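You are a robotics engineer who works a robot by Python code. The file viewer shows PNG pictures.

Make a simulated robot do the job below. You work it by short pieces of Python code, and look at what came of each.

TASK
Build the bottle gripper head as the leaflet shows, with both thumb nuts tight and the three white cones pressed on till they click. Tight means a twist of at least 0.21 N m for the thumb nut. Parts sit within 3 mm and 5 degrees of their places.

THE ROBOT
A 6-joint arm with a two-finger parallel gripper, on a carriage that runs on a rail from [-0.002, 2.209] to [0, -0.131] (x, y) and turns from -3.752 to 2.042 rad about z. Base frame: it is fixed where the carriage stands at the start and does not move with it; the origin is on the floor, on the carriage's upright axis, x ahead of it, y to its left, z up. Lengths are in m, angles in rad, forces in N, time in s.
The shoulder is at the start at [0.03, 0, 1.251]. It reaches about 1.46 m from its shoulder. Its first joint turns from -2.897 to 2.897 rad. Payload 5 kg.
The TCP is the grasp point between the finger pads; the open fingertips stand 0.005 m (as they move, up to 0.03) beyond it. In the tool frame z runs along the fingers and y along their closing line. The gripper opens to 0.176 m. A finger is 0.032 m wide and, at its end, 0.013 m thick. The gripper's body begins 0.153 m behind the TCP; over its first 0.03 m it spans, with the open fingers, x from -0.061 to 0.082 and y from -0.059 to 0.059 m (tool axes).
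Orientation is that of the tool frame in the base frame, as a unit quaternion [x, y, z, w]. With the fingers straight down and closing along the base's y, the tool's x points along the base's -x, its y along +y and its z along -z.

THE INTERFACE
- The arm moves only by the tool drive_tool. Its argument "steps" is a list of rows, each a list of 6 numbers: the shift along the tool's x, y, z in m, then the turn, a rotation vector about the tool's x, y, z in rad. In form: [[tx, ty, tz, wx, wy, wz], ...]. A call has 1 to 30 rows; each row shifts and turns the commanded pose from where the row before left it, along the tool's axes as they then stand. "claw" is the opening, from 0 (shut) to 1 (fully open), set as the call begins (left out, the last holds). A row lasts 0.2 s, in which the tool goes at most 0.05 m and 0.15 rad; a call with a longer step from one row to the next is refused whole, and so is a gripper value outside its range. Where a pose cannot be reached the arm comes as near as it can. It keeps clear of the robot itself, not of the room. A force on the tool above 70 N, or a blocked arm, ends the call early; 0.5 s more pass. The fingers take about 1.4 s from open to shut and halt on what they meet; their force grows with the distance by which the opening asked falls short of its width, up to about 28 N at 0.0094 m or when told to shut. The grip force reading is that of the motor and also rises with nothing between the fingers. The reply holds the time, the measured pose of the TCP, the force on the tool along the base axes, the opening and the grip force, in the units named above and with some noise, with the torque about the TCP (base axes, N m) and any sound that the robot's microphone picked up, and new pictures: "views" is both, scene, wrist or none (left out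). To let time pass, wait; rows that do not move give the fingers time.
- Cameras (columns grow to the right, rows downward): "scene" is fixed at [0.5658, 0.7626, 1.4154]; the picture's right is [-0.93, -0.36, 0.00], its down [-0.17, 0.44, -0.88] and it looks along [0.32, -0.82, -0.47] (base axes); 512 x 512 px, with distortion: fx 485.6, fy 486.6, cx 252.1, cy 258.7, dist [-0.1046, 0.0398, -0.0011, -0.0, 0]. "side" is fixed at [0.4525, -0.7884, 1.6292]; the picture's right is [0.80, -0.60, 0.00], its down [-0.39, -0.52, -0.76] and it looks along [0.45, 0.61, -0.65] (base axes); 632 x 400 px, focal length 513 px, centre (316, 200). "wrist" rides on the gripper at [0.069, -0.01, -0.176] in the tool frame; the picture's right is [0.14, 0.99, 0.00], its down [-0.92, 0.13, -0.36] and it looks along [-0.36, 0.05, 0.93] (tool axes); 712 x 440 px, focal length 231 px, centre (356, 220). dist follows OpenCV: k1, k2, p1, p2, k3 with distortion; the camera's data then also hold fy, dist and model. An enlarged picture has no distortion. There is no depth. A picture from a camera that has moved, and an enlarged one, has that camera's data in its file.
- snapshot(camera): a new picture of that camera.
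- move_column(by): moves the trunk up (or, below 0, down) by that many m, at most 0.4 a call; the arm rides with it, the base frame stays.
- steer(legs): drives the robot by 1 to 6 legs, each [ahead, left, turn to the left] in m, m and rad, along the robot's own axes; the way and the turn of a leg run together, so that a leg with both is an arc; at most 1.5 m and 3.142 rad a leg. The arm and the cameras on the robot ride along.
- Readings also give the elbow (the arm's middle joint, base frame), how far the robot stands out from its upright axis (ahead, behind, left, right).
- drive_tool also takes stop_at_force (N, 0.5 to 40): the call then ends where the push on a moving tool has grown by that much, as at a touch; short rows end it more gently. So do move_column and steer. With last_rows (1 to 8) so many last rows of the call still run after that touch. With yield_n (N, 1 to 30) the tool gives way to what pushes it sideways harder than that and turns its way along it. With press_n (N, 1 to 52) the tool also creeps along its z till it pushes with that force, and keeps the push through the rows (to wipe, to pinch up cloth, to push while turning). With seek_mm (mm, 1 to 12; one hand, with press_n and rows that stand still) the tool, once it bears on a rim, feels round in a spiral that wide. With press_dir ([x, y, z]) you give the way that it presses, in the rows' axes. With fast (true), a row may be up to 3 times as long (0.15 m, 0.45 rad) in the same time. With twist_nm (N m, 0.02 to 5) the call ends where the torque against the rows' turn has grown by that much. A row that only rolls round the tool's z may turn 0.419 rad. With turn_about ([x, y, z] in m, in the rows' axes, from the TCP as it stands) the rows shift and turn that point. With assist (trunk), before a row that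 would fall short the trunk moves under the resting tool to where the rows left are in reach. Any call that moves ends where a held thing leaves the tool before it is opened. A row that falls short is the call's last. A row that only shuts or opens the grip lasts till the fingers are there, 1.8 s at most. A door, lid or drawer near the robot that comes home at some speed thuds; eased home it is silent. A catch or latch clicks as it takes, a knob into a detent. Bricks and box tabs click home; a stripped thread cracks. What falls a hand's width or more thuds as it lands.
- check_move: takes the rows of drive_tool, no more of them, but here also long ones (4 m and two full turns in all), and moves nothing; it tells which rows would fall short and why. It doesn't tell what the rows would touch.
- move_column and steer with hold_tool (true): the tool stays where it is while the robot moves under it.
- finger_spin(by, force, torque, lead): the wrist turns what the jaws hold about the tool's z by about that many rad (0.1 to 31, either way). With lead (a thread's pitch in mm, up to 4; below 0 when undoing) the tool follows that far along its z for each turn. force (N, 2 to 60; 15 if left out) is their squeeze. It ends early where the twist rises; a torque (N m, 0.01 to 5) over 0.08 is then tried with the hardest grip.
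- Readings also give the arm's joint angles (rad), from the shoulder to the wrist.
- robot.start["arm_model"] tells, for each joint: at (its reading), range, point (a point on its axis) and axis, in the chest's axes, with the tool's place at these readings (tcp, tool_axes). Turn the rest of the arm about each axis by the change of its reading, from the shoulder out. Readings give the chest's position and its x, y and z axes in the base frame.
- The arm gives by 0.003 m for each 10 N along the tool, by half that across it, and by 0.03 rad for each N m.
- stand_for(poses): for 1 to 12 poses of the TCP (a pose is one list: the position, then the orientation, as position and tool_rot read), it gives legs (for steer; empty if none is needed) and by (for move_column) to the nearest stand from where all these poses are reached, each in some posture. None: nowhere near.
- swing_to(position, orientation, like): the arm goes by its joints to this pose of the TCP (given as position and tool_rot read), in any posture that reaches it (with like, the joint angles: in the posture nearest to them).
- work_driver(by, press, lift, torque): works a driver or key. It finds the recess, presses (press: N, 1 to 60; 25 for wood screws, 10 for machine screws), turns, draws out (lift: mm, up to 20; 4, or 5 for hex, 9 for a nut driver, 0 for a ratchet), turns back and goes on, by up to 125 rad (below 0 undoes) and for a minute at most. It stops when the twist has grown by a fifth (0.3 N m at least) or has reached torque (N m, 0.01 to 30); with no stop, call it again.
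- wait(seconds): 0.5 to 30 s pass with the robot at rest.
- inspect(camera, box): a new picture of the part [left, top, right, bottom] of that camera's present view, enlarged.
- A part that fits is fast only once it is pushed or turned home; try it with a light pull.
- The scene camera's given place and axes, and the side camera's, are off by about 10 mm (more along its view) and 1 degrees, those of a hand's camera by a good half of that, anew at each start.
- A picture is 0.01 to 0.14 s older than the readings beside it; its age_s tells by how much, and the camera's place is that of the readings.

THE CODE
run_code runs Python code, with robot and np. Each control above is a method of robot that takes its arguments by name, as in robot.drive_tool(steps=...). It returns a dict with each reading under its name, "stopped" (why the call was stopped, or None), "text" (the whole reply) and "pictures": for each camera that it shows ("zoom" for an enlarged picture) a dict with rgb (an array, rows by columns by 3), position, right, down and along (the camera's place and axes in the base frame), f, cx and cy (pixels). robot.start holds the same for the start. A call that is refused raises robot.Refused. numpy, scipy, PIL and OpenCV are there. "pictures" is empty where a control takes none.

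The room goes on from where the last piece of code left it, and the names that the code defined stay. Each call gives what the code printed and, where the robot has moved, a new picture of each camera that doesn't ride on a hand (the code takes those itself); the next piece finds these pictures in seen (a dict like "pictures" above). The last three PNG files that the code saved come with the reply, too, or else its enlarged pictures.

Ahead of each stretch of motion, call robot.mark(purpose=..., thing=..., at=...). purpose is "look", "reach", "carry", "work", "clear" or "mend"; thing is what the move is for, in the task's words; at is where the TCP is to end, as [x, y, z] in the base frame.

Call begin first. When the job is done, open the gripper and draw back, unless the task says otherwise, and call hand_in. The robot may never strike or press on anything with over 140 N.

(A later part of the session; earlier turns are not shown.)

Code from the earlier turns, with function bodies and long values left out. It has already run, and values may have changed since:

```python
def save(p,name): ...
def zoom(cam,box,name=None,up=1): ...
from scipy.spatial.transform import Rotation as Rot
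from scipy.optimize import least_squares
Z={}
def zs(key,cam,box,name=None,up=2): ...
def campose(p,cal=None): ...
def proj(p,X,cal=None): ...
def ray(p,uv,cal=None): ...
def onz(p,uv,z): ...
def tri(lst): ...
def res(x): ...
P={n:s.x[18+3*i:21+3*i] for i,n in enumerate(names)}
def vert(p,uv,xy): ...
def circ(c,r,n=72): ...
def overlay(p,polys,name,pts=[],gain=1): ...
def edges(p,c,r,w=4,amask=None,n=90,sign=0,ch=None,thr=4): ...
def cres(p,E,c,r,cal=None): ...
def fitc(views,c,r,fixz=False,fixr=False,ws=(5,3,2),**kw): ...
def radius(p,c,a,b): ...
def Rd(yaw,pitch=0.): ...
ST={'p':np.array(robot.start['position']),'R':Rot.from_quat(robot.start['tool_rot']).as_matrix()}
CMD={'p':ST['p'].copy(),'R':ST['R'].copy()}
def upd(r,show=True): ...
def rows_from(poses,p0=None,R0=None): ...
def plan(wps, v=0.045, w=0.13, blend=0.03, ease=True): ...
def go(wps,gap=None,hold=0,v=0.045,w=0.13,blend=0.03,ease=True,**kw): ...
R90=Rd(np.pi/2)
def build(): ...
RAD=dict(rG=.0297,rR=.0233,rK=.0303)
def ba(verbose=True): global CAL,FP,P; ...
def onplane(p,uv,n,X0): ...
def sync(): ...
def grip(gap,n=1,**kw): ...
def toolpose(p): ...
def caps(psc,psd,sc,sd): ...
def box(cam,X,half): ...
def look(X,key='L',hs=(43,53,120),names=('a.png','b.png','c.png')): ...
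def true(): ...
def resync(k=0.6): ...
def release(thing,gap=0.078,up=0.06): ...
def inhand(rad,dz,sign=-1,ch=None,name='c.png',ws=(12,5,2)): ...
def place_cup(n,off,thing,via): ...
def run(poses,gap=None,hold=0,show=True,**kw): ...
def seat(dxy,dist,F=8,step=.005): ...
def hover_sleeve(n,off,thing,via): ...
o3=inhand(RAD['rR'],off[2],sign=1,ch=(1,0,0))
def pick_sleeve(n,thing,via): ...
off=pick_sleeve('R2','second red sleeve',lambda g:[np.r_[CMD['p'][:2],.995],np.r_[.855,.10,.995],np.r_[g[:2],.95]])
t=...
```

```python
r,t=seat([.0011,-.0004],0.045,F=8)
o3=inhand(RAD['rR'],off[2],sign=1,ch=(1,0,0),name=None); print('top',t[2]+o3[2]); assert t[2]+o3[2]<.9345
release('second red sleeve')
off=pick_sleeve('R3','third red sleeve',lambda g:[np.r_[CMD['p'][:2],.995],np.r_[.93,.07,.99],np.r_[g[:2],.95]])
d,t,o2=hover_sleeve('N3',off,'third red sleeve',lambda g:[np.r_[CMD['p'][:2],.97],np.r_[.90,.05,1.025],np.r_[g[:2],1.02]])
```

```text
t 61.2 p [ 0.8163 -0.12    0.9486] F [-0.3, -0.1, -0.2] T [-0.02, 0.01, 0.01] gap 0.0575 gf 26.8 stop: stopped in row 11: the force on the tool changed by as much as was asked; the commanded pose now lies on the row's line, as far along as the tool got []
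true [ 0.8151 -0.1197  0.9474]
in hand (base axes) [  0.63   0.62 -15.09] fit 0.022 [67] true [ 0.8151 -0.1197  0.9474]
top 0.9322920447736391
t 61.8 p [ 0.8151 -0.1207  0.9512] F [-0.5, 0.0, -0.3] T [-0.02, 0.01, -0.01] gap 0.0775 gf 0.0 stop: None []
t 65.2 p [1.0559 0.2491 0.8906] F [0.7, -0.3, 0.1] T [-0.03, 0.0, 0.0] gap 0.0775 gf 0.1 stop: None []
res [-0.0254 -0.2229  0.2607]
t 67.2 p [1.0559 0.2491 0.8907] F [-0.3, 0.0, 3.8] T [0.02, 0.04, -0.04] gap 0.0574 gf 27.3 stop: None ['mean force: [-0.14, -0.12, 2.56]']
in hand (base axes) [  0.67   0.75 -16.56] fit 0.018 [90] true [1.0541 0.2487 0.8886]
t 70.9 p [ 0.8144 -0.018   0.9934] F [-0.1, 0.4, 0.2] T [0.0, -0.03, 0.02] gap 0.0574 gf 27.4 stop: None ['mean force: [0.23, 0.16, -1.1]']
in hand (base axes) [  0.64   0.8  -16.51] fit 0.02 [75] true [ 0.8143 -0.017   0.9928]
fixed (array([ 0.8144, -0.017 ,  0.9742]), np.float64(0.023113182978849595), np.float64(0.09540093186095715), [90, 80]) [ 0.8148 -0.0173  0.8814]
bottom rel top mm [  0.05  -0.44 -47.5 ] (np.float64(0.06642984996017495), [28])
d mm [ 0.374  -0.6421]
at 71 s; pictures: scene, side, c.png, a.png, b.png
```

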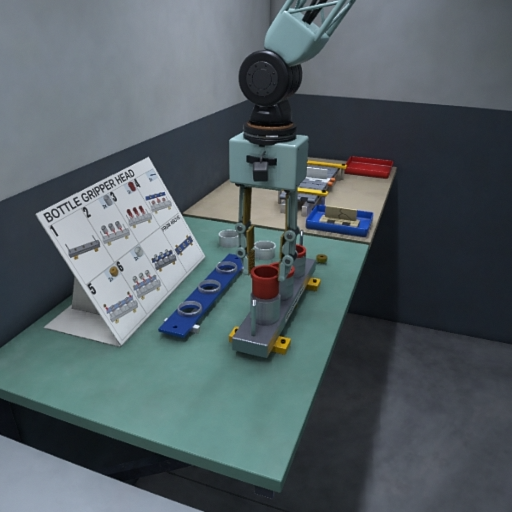

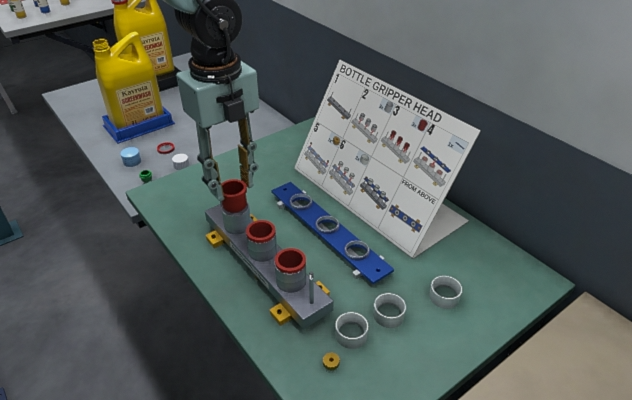

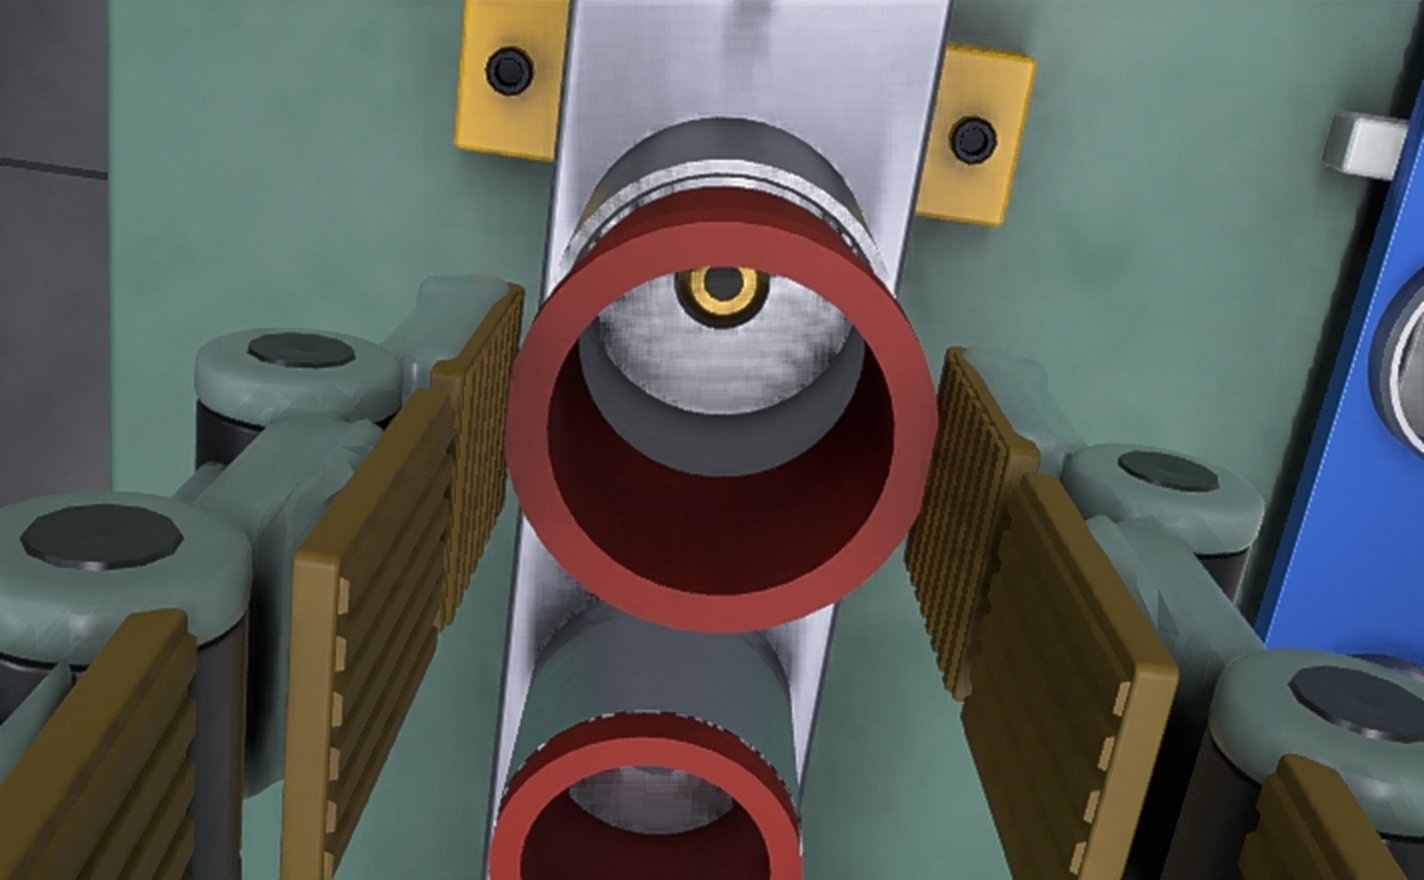

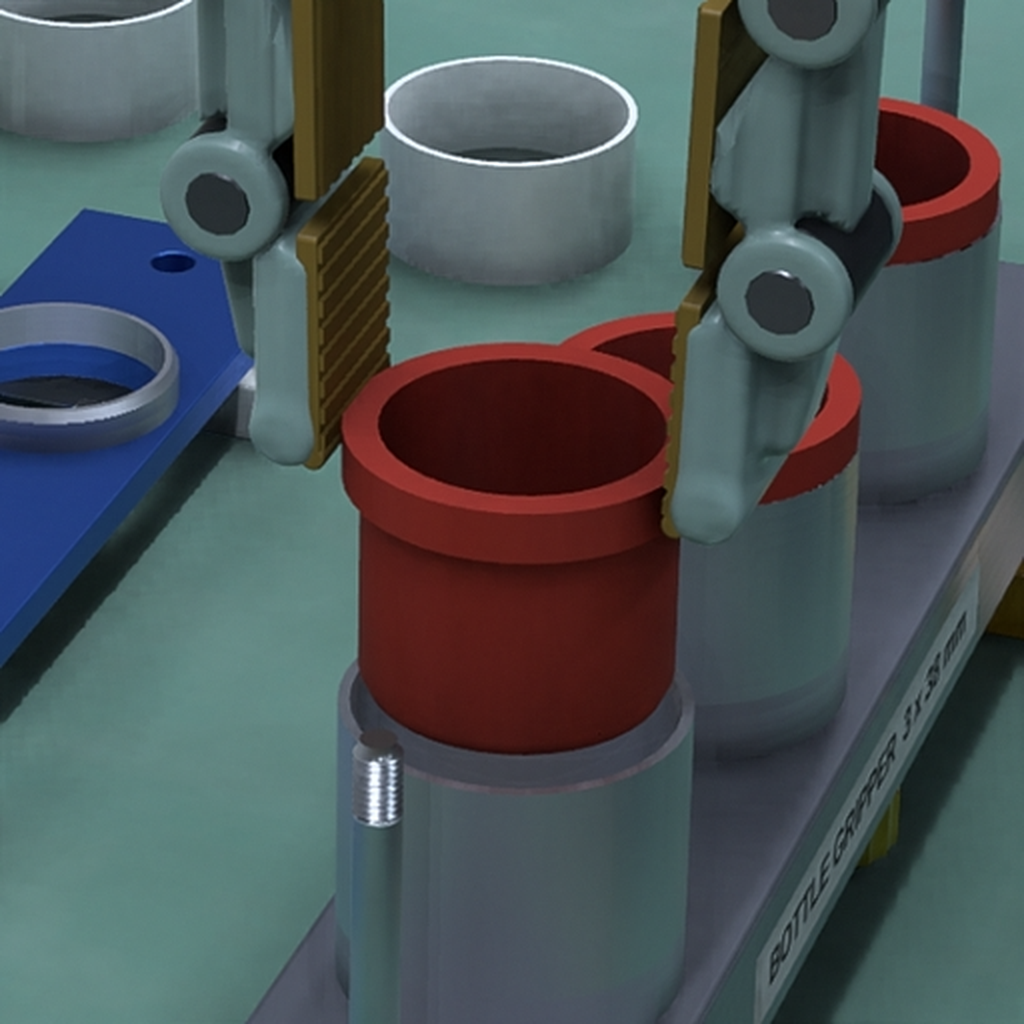

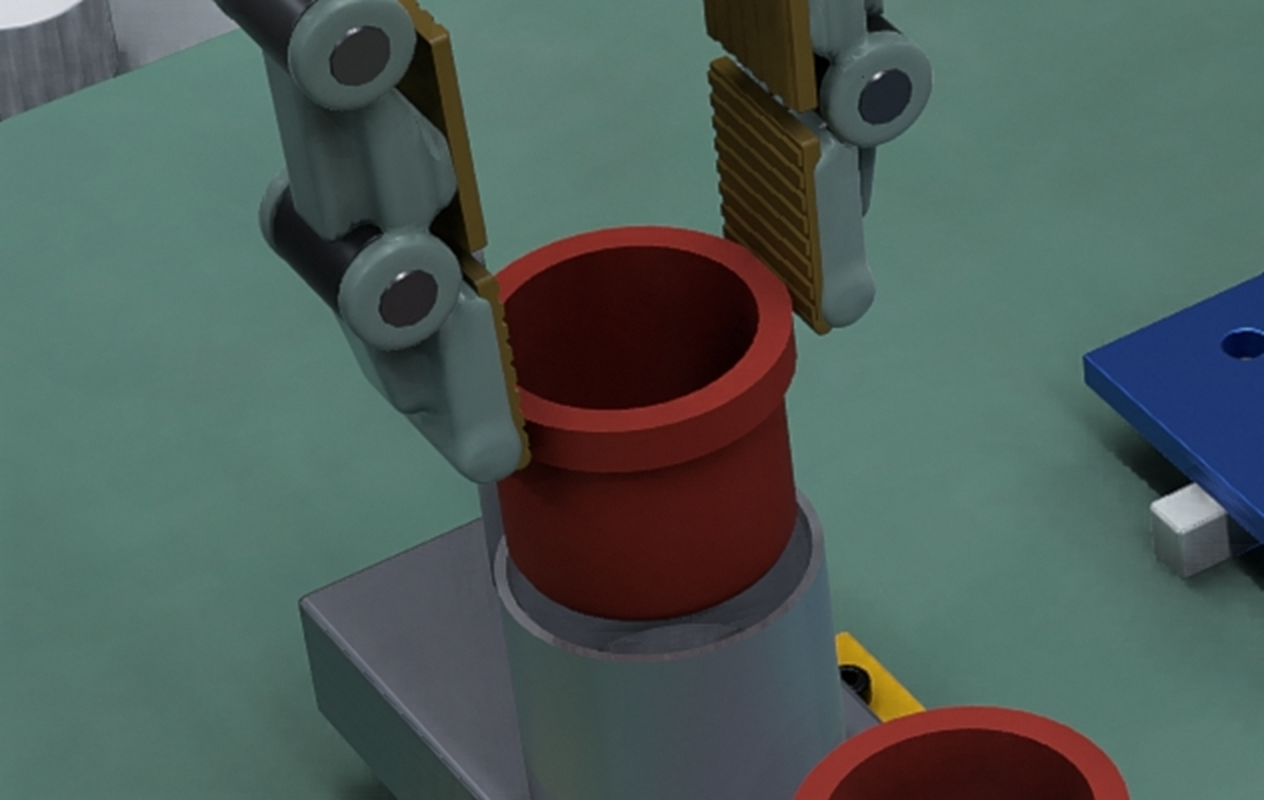

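```python
r,t=seat([.0002,-.0003],0.0455,F=8)
o3=inhand(RAD['rR'],off[2],sign=1,ch=(1,0,0),name=None); print('top',t[2]+o3[2])
zs('pa_sc','scene',box('scene',P['HA']+[0,.035,0],30),'a.png'); zs('pa_sd','side',box('side',P['HA']+[0,.035,0],50),'b.png'); zs('pb_sc','scene',box('scene',P['HB']+[0,-.035,0],36),'c.png')
```

```text
t 73.7 p [ 0.8164 -0.018   0.949 ] F [0.6, 0.4, -0.5] T [0.02, -0.01, -0.01] gap 0.0574 gf 27.5 stop: stopped in row 11: the force on the tool changed by as much as was asked; the commanded pose now lies on the row's line, as far along as the tool got []
true [ 0.8148 -0.018   0.9488]
in hand (base axes) [  0.64   0.88 -16.4 ] fit 0.019 [67] true [ 0.8148 -0.018   0.9488]
top 0.9324433458096814
at 74 s; pictures: scene, side, a.png, b.png, c.png
```

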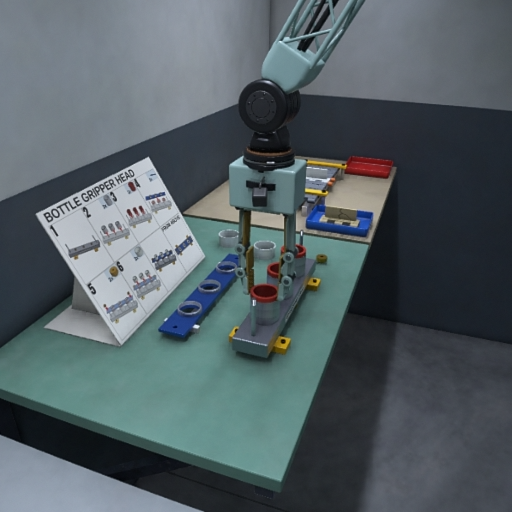

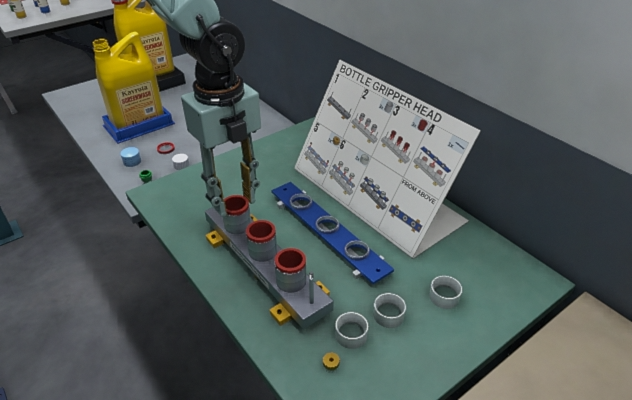

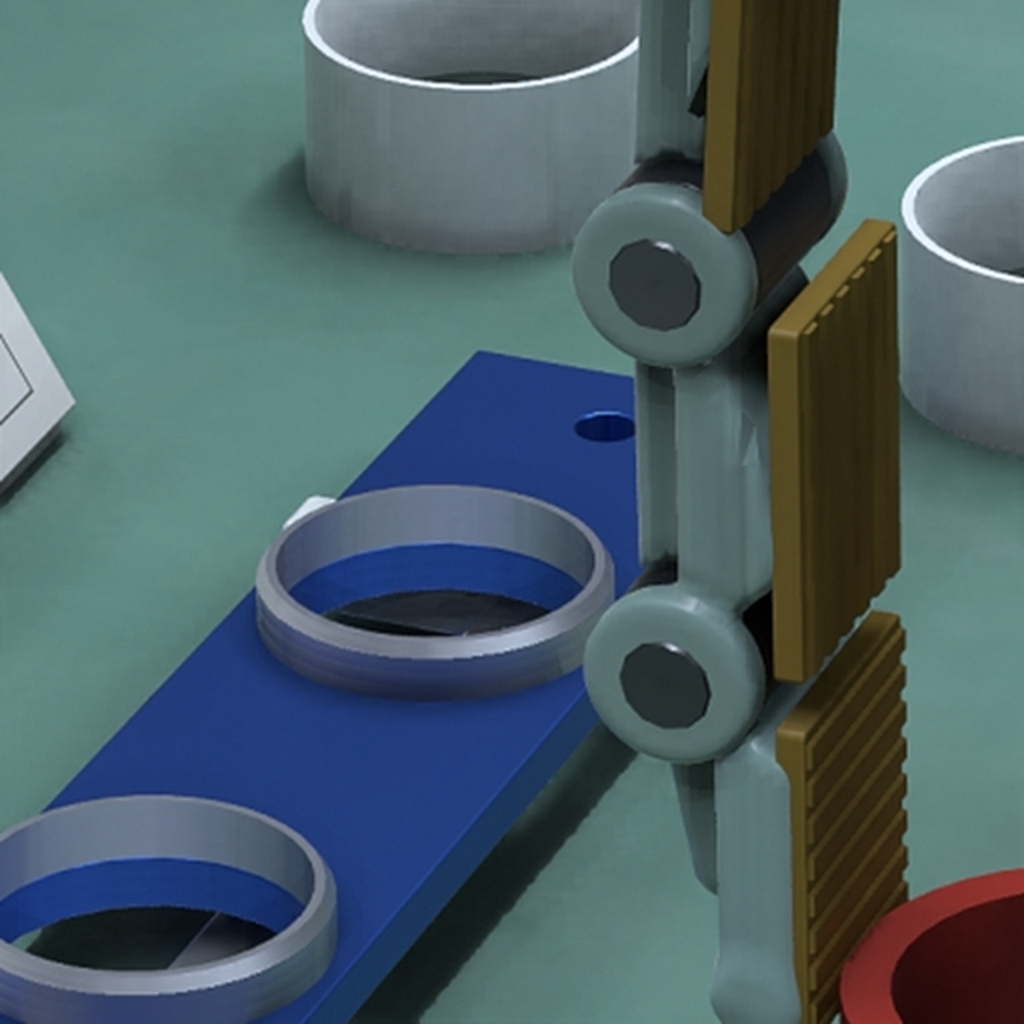

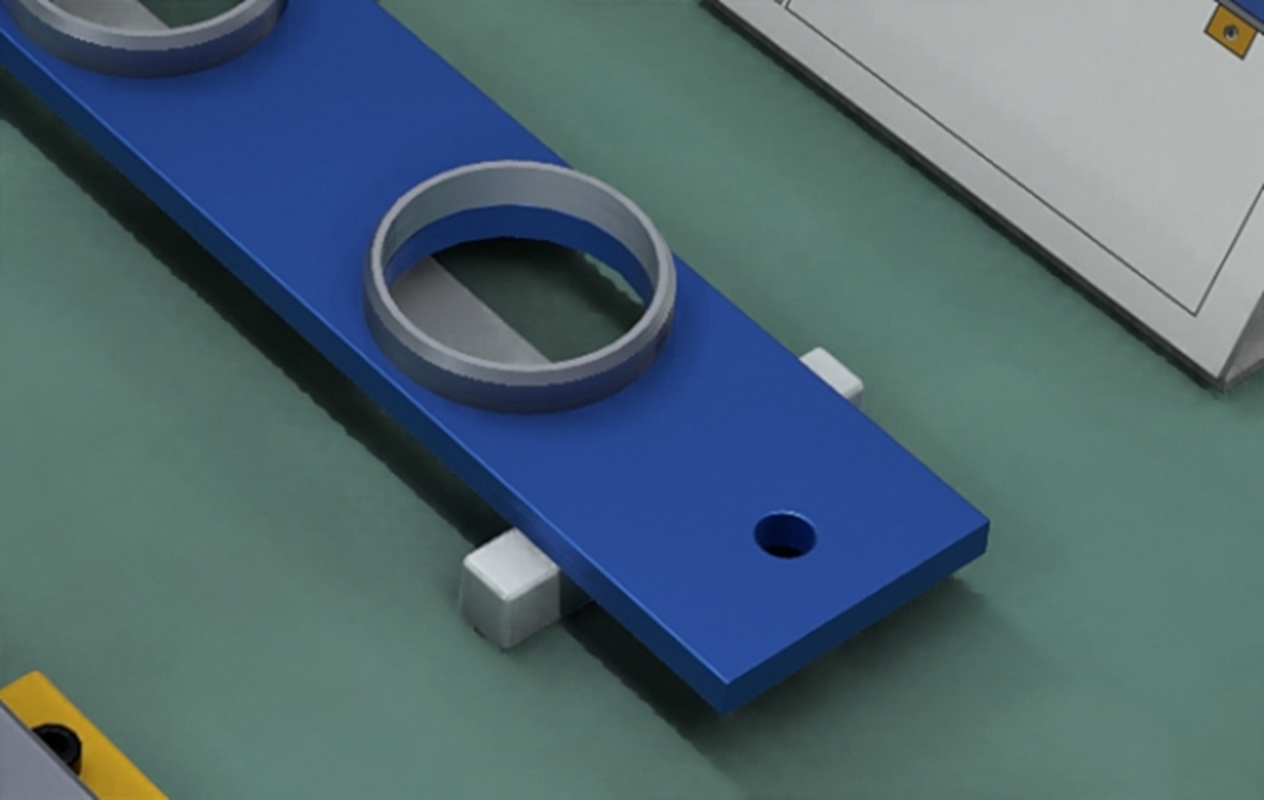

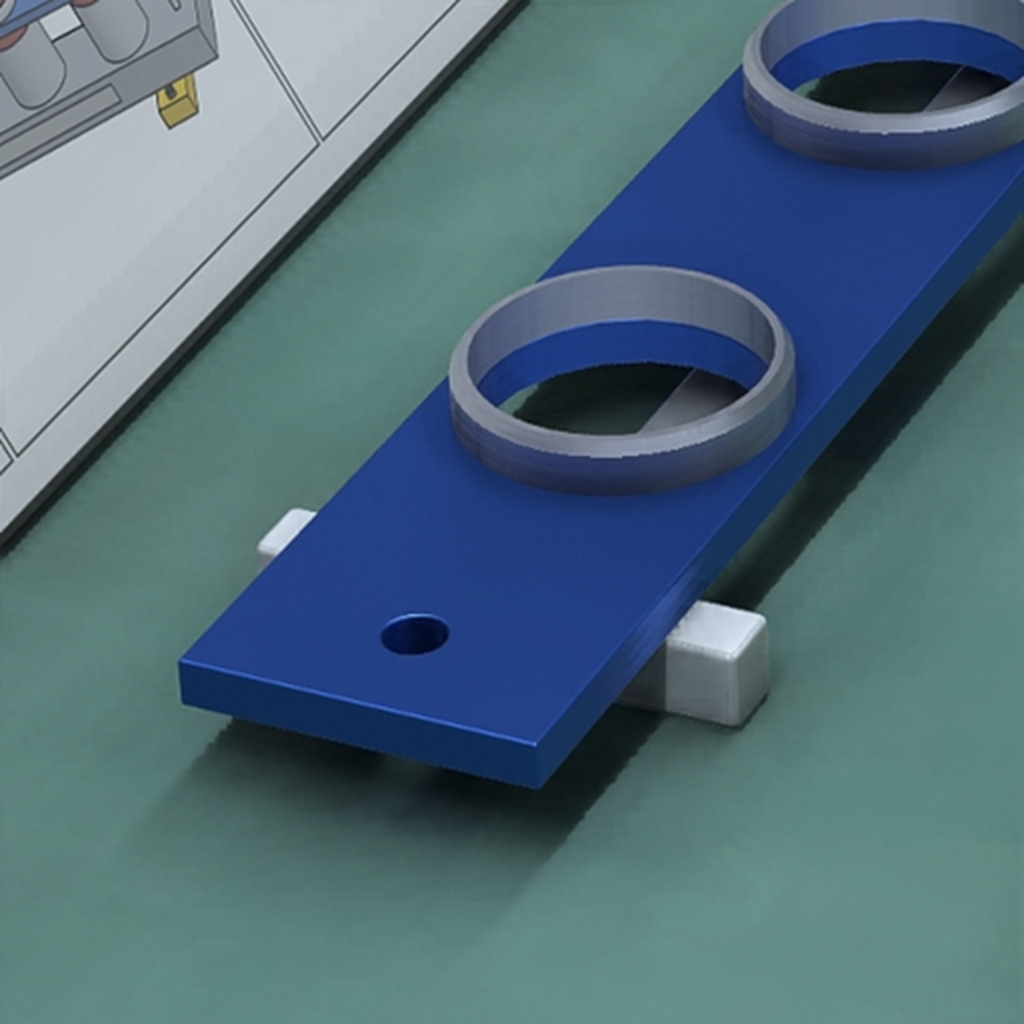

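```python
zp=P['HB'][2]
a=onz(Z['pb_sc'],(539,744),zp); print('corner',a,vert(Z['pb_sc'],(538,791),a))
b=onz(Z['pb_sc'],(179,660),zp); print(b,vert(Z['pb_sc'],(182,705),b),np.linalg.norm(a-b))
print('hole',2*radius(Z['pb_sc'],P['HB'],(380,636),(449,632)), onz(Z['pb_sc'],(414.5,634),zp),onz(Z['pa_sd'],(785.5,534.5),zp))
print('collar od',2*radius(Z['pb_sc'],P['C3']-[0,0,.003],(449,390),(796,365)))
print('collar in',fitc([Z['pb_sc']],P['C3'],.023,ws=(6,3,2),fixz=True,sign=1),fitc([Z['pa_sd']],P['C1'],.023,ws=(6,3,2),fixz=True,sign=1))
print('rack',onz(Z['pb_sc'],(737,658),zp-.007), vert(Z['pb_sc'],(738,728),onz(Z['pb_sc'],(737,658),zp-.007)))
T1=tri([(Z['sdt'],(629,394)),(Z['sct'],(557,475)),(Z['wt'],(506,356))]); print('T1',T1)
zb=T1[2]-0.011
pts=[onz(Z['scn2'],uv,zb) for uv in [(394,495),(372,521),(340,540)]]+[onz(Z['sdn2'],uv,zb) for uv in [(371,445),(399,487),(443,512),(500,526)]]+[onz(Z['wn2'],uv,zb) for uv in [(600,297),(640,285),(680,284),(716,294)]]
print(np.array(pts))
s=least_squares(lambda c:[np.hypot(*(q[:2]-c))-.0148 for q in pts],[.8,-.13]); T2=np.r_[s.x,T1[2]]; print(T2,s.fun)
print('beam',P['bAn'],P['bBn'], vert(Z['sd1'],(672,771),P['bAn']),vert(Z['sc1'],(636,808),P['bBn']))
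zf=.8395
for k,uvs in (('scn',[(684,192),(725,112),(325,930),(369,820)]),('sdn',[(360,712)])):
    print([onz(Z[k],uv,zf) for uv in uvs])
a=onz(Z['scn'],(684,192),zf); print(vert(Z['scn'],(681,254),a)); a=onz(Z['scn'],(313,935),zf); print(vert(Z['scn'],(307,1015),a))
print('edge',onz(Z['scc'],(700,975),.8245),onz(Z['scc'],(1010,50),.8245), onz(Z['H'],(108,300),.8245))
```

```text
corner [0.9566 0.0649 0.8454] [0.9571 0.0652 0.8373]
[1.0144 0.0652 0.8454] [1.0146 0.0653 0.8375] 0.05781741179298573
hole 0.009903191476881405 [0.9859 0.0473 0.8454] [ 0.9846 -0.2868  0.8454]
collar od 0.05262656049159528
collar in (array([ 0.9863, -0.0203,  0.8533]), np.float64(0.02330692537555764), np.float64(0.07705332876318909), [88]) (array([ 0.9855, -0.2195,  0.8533]), np.float64(0.02333962834212564), np.float64(0.029771181841910938), [89])
rack [0.9443 0.0272 0.8384] [0.9447 0.0273 0.8259]
T1 [ 0.7805 -0.3888  0.8386]
[[ 0.7792 -0.143   0.8276]
 [ 0.78   -0.1376  0.8276]
 [ 0.782  -0.1331  0.8276]
 [ 0.7797 -0.1354  0.8276]
 [ 0.7791 -0.1408  0.8276]
 [ 0.7805 -0.1453  0.8276]
 [ 0.7834 -0.1494  0.8276]
 [ 0.7823 -0.149   0.8276]
 [ 0.7799 -0.1447  0.8276]
 [ 0.779  -0.1399  0.8276]
 [ 0.7799 -0.135   0.8276]]
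[ 0.7941 -0.14    0.8386] [ 0.0004 -0.0004 -0.0008  0.0003  0.0003 -0.0002 -0.0005  0.      0.0002  0.0003  0.0003]
beam [ 0.7798 -0.3071  0.8689] [0.78   0.0689 0.8689] [ 0.7794 -0.3068  0.8393] [0.7801 0.0689 0.84  ]
[array([ 0.7554, -0.23  ,  0.8395]), array([ 0.7552, -0.2647,  0.8395]), array([0.754 , 0.0237, 0.8395]), array([ 0.7557, -0.0074,  0.8395])]
[array([ 0.7547, -0.2317,  0.8395])]
[ 0.755  -0.2301  0.8252]
[0.7558 0.0258 0.8233]
edge [0.6735 0.2021 0.8245] [ 0.6797 -0.1873  0.8245] [ 0.6934 -0.0424  0.8245]
at 74 s; pictures: none, as the robot has not moved
```

```python
release('third red sleeve')
g=np.array([0.9852,-0.1195,0.8598])
robot.mark(purpose='reach',thing='blue plate',at=list(g))
go([np.r_[CMD['p'][:2],.985],np.r_[.90,-.06,.98],np.r_[g[:2],.93],g],blend=.03,hold=1)
t,R=true(); d=g-t; print('res',-d*1e3,Rot.from_matrix(R@R90.T).as_rotvec())
look(P['C2'])
print(fitc([Z['Lwrist']],P['C2'],.0233,ws=(8,3,2),fixr=True,sign=1))
```

```text
t 74.1 p [ 0.8138 -0.0188  0.9521] F [-0.5, -0.7, 0.7] T [-0.03, 0.0, -0.02] gap 0.0779 gf 0.0 stop: None []
t 76.5 p [ 0.9855 -0.1212  0.8618] F [-0.6, -0.5, 1.4] T [0.03, 0.0, 0.01] gap 0.0779 gf 0.0 stop: None []
res [-0.327  -0.983   0.3364] [-0.0004 -0.0009 -0.0012]
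(array([ 0.9857, -0.1197,  0.8549]), np.float64(0.023299999989265404), np.float64(0.024777098680562118), [90])
at 76 s; pictures: scene, side, a.png, b.png, c.png
```

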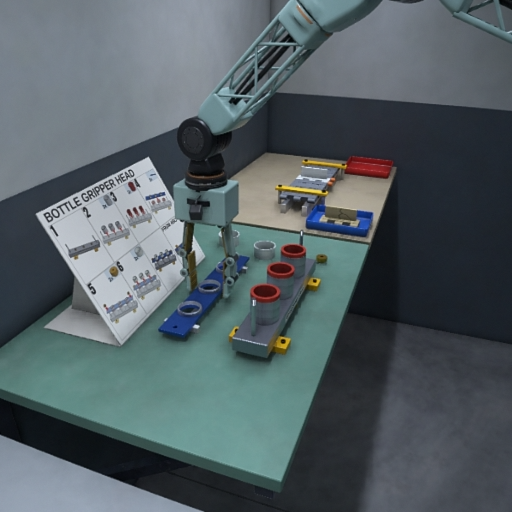

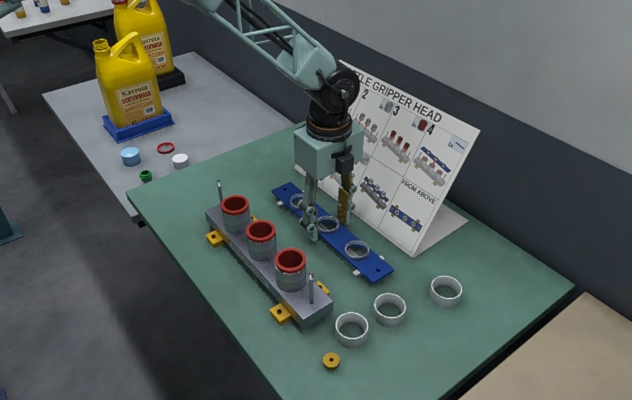

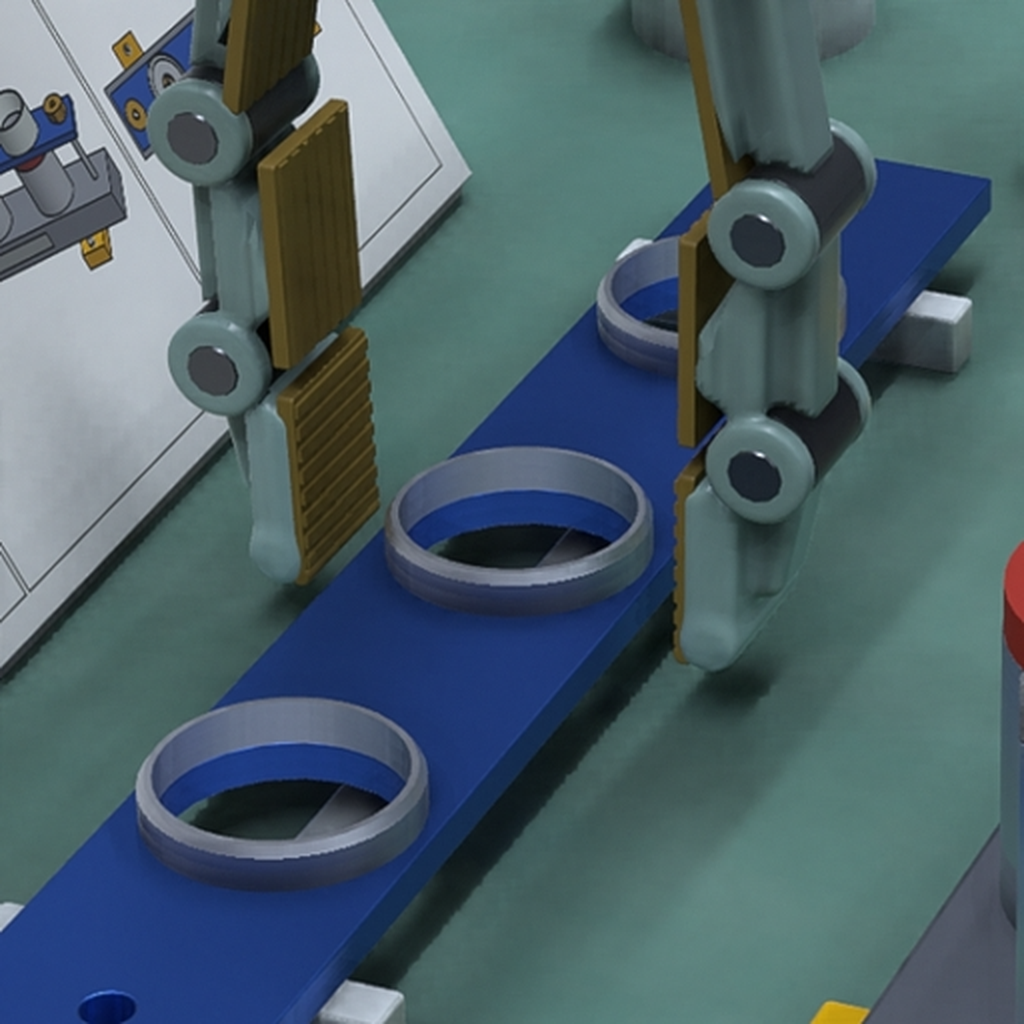

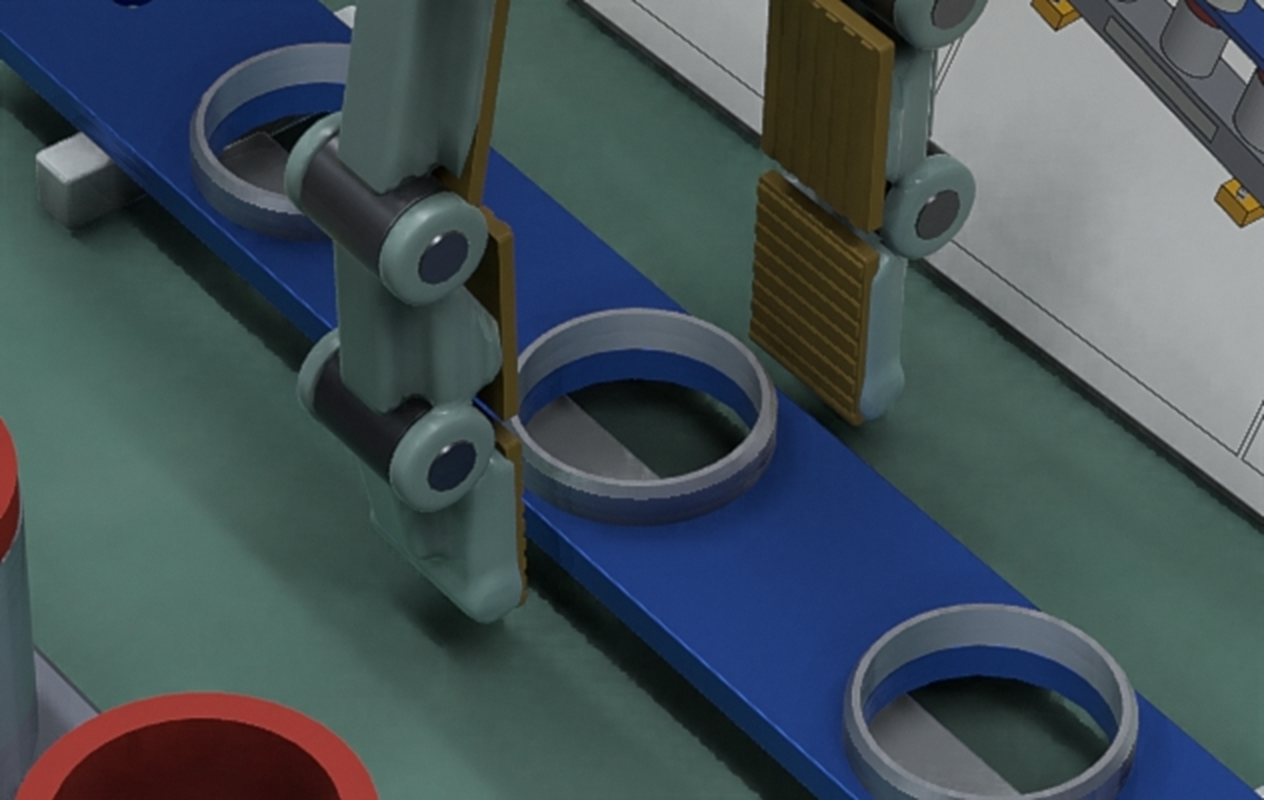

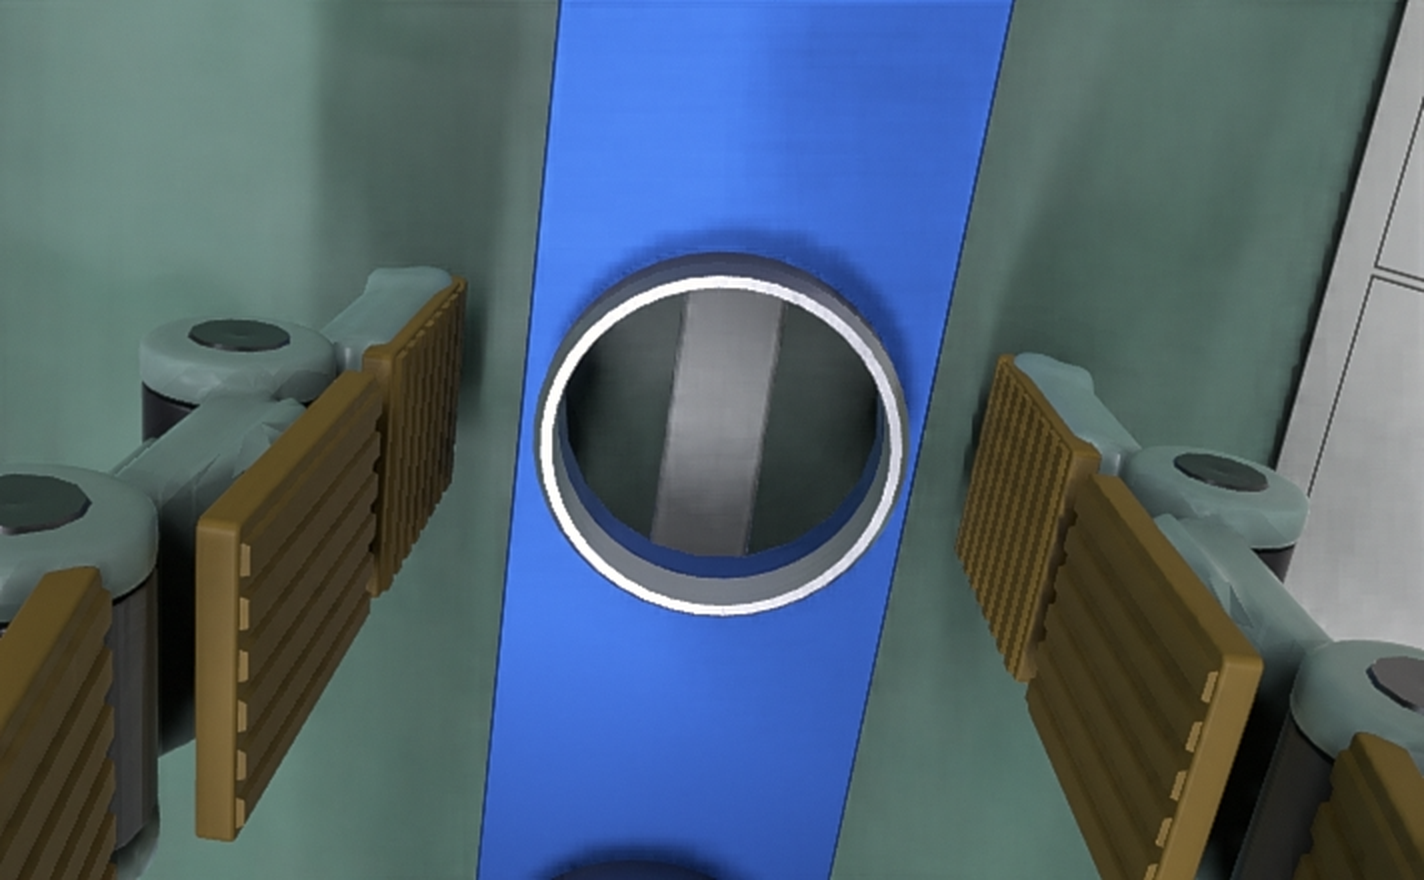

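```python
r=run([(CMD['p']+[.0002,.0008,0.0003],R90)],gap=0.0,hold=5)
def plate_in_hand(names=(None,None)):
    t,R=true()
    p=zs('PH','wrist',box('wrist',t+R@np.array([-.09,0,.01]),150),names[0])
    # work in the tool frame
    q=dict(p); q['position']=R.T@(np.array(p['position'])-t)*[1,-1,-1]
    for k in ('right','down','along'): q[k]=R.T@np.array(p[k])*[1,-1,-1]
    out=[]
    for c0,rad,kw in (([0,0,-.0065],.0233,dict(sign=1)),([-.1012,0,-.0065],.0233,dict(sign=1))):
        c=fitc([q],c0,rad,fixr=True,ws=(8,4,2),**kw); out.append(c[0]*[1,-1,-1]); print('collar (tool axes) mm',np.round(out[-1]*1e3,2),c[2:])
    return out,q
o,q=plate_in_hand(('a.png',None)); print(true())
```

```text
t 78.2 p [ 0.9854 -0.1195  0.8611] F [-0.8, 0.2, -0.1] T [-0.32, -0.15, 0.05] gap 0.058 gf 27.5 stop: None ['mean force: [-0.33, -0.13, 0.43]']
collar (tool axes) mm [-0.26  0.74  5.66] (np.float64(0.027842752695218798), [55])
collar (tool axes) mm [-102.41    0.65    6.76] (np.float64(0.04976247845360146), [90])
(array([ 0.985 , -0.1196,  0.8597]), array([[ 0.    ,  1.    ,  0.001 ],
       [ 1.    , -0.    , -0.0027],
       [-0.0027,  0.001 , -1.    ]]))
at 78 s; pictures: scene, side, a.png
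```

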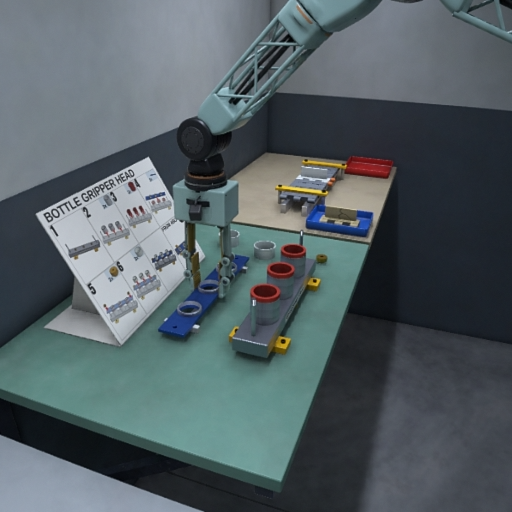

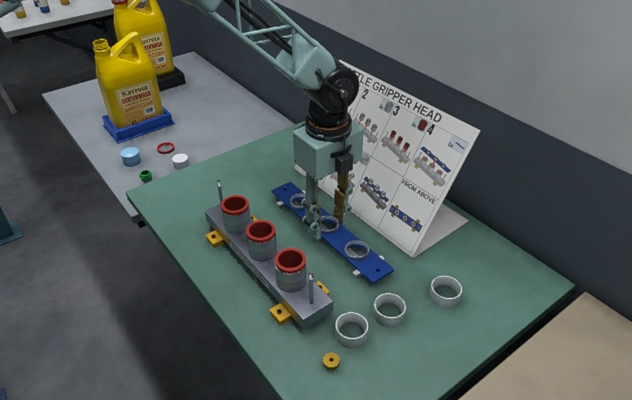

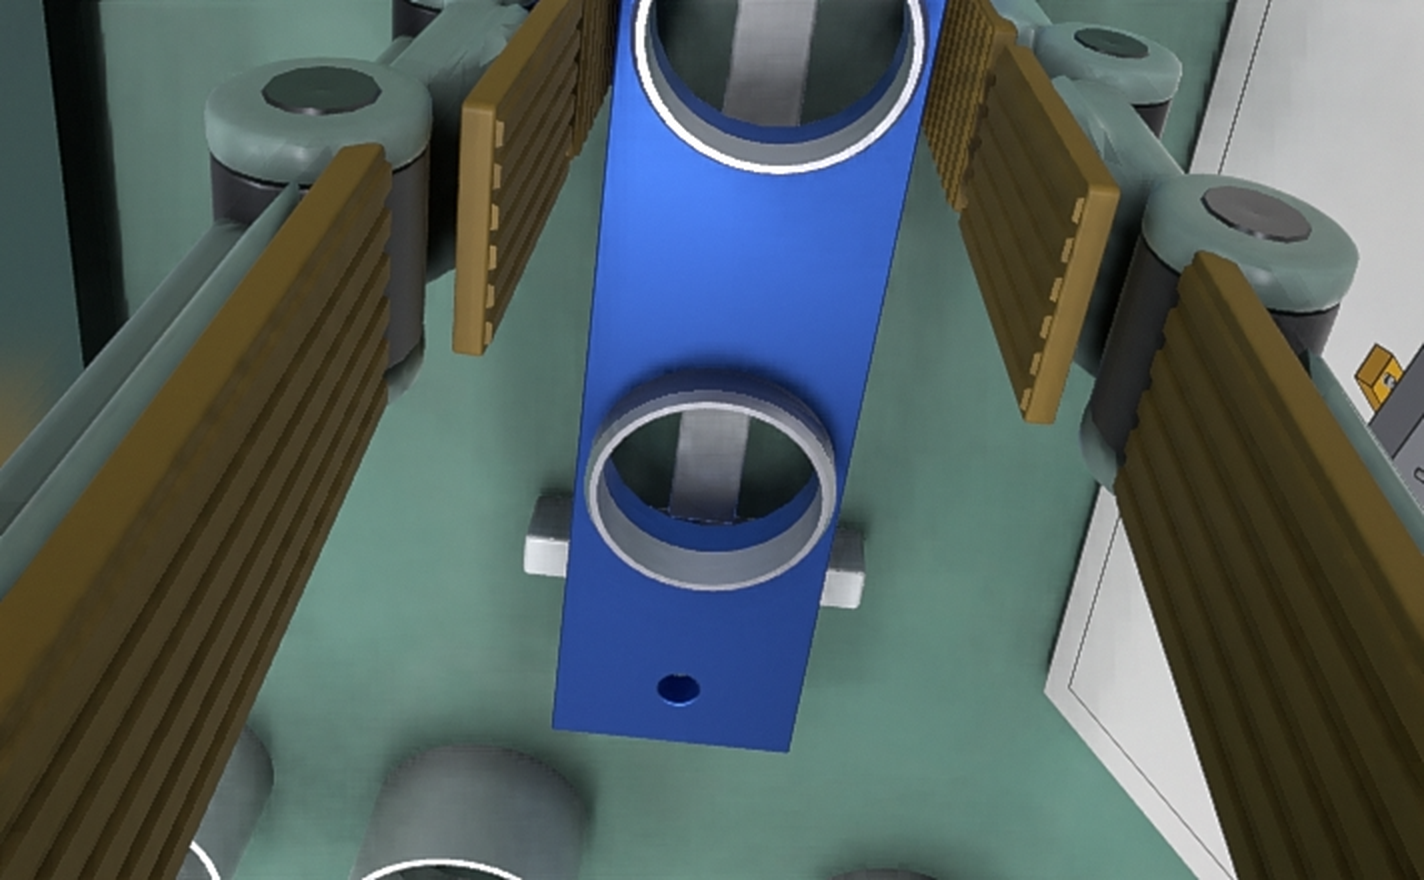

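```python
PIT=0.03; HL=0.1855; DZ=0.0222
def un(phi): return np.array([np.cos(phi),-np.sin(phi)]),np.array([-np.sin(phi),-np.cos(phi)])
def plate_pose(e,phi,zb=0.8269,pit=None):
    R=Rd(np.pi-phi,PIT if pit is None else pit); return np.r_[e,zb]-R@np.array([-HL,0,DZ]),R
phi0=np.radians(25); u,n=un(phi0)
e_in=T2[:2]-(.015+.006+.029)*n; e_in=e_in+u*(0.8255-e_in[0])/u[0]
e_out=e_in-u*.080
print(e_in,e_out,'far corner',e_out-.029*n)
pe,Re=plate_pose(e_out,phi0,0.8285); pb,_=plate_pose(e_out-u*.012,phi0,0.8285)
print(pe)
c=CMD['p'].copy()
poses=plan([c+[0,0,.012]],v=.008,ease=False); CMD['p']=poses[-1][0]
poses+=plan([np.r_[c[:2],1.015],(np.r_[pb[:2],1.015],Re),np.r_[pb[:2],.89],pe],v=.042,blend=.035); CMD['p']=c
print(len(poses)); print(robot.check_move(steps=rows_from(poses))['text'])
# clearance of the plate's outline over the assembly
loc=np.array([[x,y,DZ+.005] for x in np.linspace(-HL,HL,40) for y in (-.029,0,.029)])
for p_,R_ in poses:
    X=p_+loc@R_.T; m=(X[:,0]>.772)&(X[:,0]<.857)&(X[:,1]>-.315)&(X[:,1]<.077)
    print(np.round(p_,3),'xmax %.3f'%X[:,0].max(),'low over beam',np.round(X[m,2].min(),3) if m.any() else None)
```

```text
[ 0.8255 -0.0995] [ 0.753  -0.0657] far corner [ 0.7653 -0.0394]
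[0.5856 0.0124 0.8563]
22
every row is in reach
[ 0.985 -0.119  0.866] xmax 1.014 low over beam None
[ 0.985 -0.119  0.872] xmax 1.014 low over beam None
[ 0.985 -0.119  0.888] xmax 1.014 low over beam None
[ 0.985 -0.119  0.921] xmax 1.014 low over beam None
[ 0.985 -0.119  0.961] xmax 1.014 low over beam None
[ 0.982 -0.118  0.998] xmax 1.011 low over beam None
[ 0.959 -0.11   1.015] xmax 1.001 low over beam None
[ 0.921 -0.097  1.015] xmax 0.982 low over beam None
[ 0.883 -0.085  1.015] xmax 0.962 low over beam 0.988
[ 0.845 -0.072  1.015] xmax 0.942 low over beam 0.987
[ 0.806 -0.059  1.015] xmax 0.919 low over beam 0.986
[ 0.768 -0.047  1.015] xmax 0.896 low over beam 0.985
[ 0.729 -0.034  1.015] xmax 0.871 low over beam 0.984
[ 0.691 -0.021  1.015] xmax 0.845 low over beam 0.984
[ 0.652 -0.008  1.015] xmax 0.817 low over beam 0.983
[0.614 0.004 1.015] xmax 0.787 low over beam 0.983
[0.583 0.015 1.007] xmax 0.763 low over beam None
[0.575 0.017 0.976] xmax 0.754 low over beam None
[0.575 0.017 0.935] xmax 0.754 low over beam None
[0.575 0.017 0.895] xmax 0.755 low over beam None
[0.581 0.014 0.869] xmax 0.761 low over beam None
[0.586 0.012 0.856] xmax 0.765 low over beam None
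at 78 s; pictures: scene, side
```

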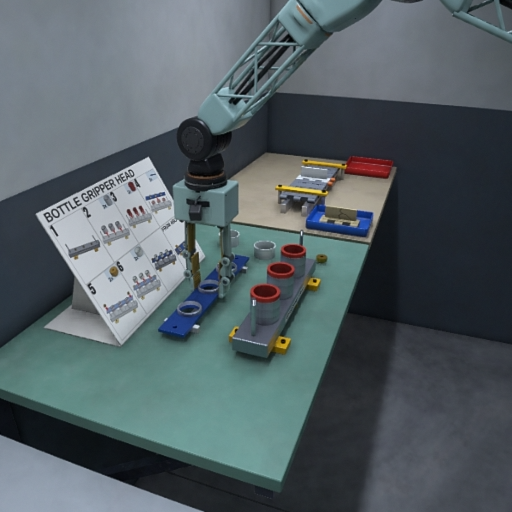

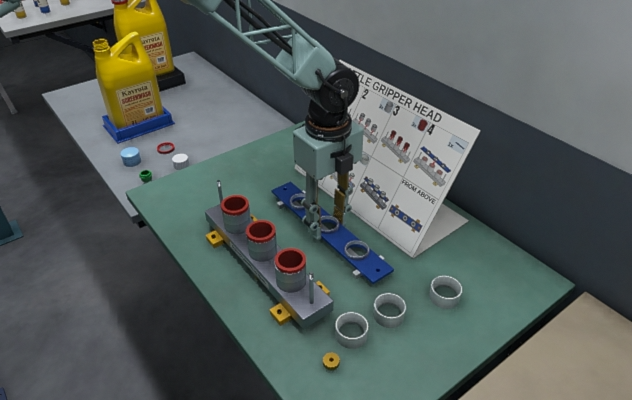

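```python
robot.mark(purpose='carry',thing='blue plate, to sweep the thumb nut out from under the beam',at=list(pe))
go([c+[0,0,.025]],v=.012,hold=1)
o2,q=plate_in_hand()
assert np.abs(np.array(o2)-np.array(o)).max()<.002
go([np.r_[c[:2],1.015],(np.r_[pb[:2],1.015],Re),np.r_[pb[:2],.89],pe],v=.038,blend=.035,hold=2)
o2,q=plate_in_hand()
t,R=true(); print(t,pe,Rot.from_matrix(R@Re.T).as_rotvec(),ST['r']['joint angles'])
look(np.r_[e_out+[0,-.02],.835],hs=(43,60,110))
```

```text
t 79.3 p [ 0.9861 -0.1177  0.8868] F [0.0, 0.5, -3.8] T [0.02, 0.02, -0.05] gap 0.058 gf 27.5 stop: None []
collar (tool axes) mm [-0.21  0.72  5.54] (np.float64(0.022012444676679233), [55])
collar (tool axes) mm [-102.5     0.62    6.86] (np.float64(0.06677886317166606), [90])
t 84.0 p [0.5861 0.0129 0.8565] F [-0.2, 0.2, -3.5] T [-0.01, 0.01, 0.0] gap 0.058 gf 27.5 stop: None ['mean force: [0.58, -0.19, -4.31]']
collar (tool axes) mm [-0.2   0.72  5.71] (np.float64(0.030132627798190592), [55])
collar (tool axes) mm [-102.74    0.64    7.21] (np.float64(0.05416557035913677), [90])
[0.5845 0.0136 0.857 ] [0.5856 0.0124 0.8563] [-0.0046  0.0018 -0.0066] [-0.017, 0.826, 0.0, 2.288, 0.173, 0.056, 0.288]
at 84 s; pictures: scene, side, a.png, b.png, c.png
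```

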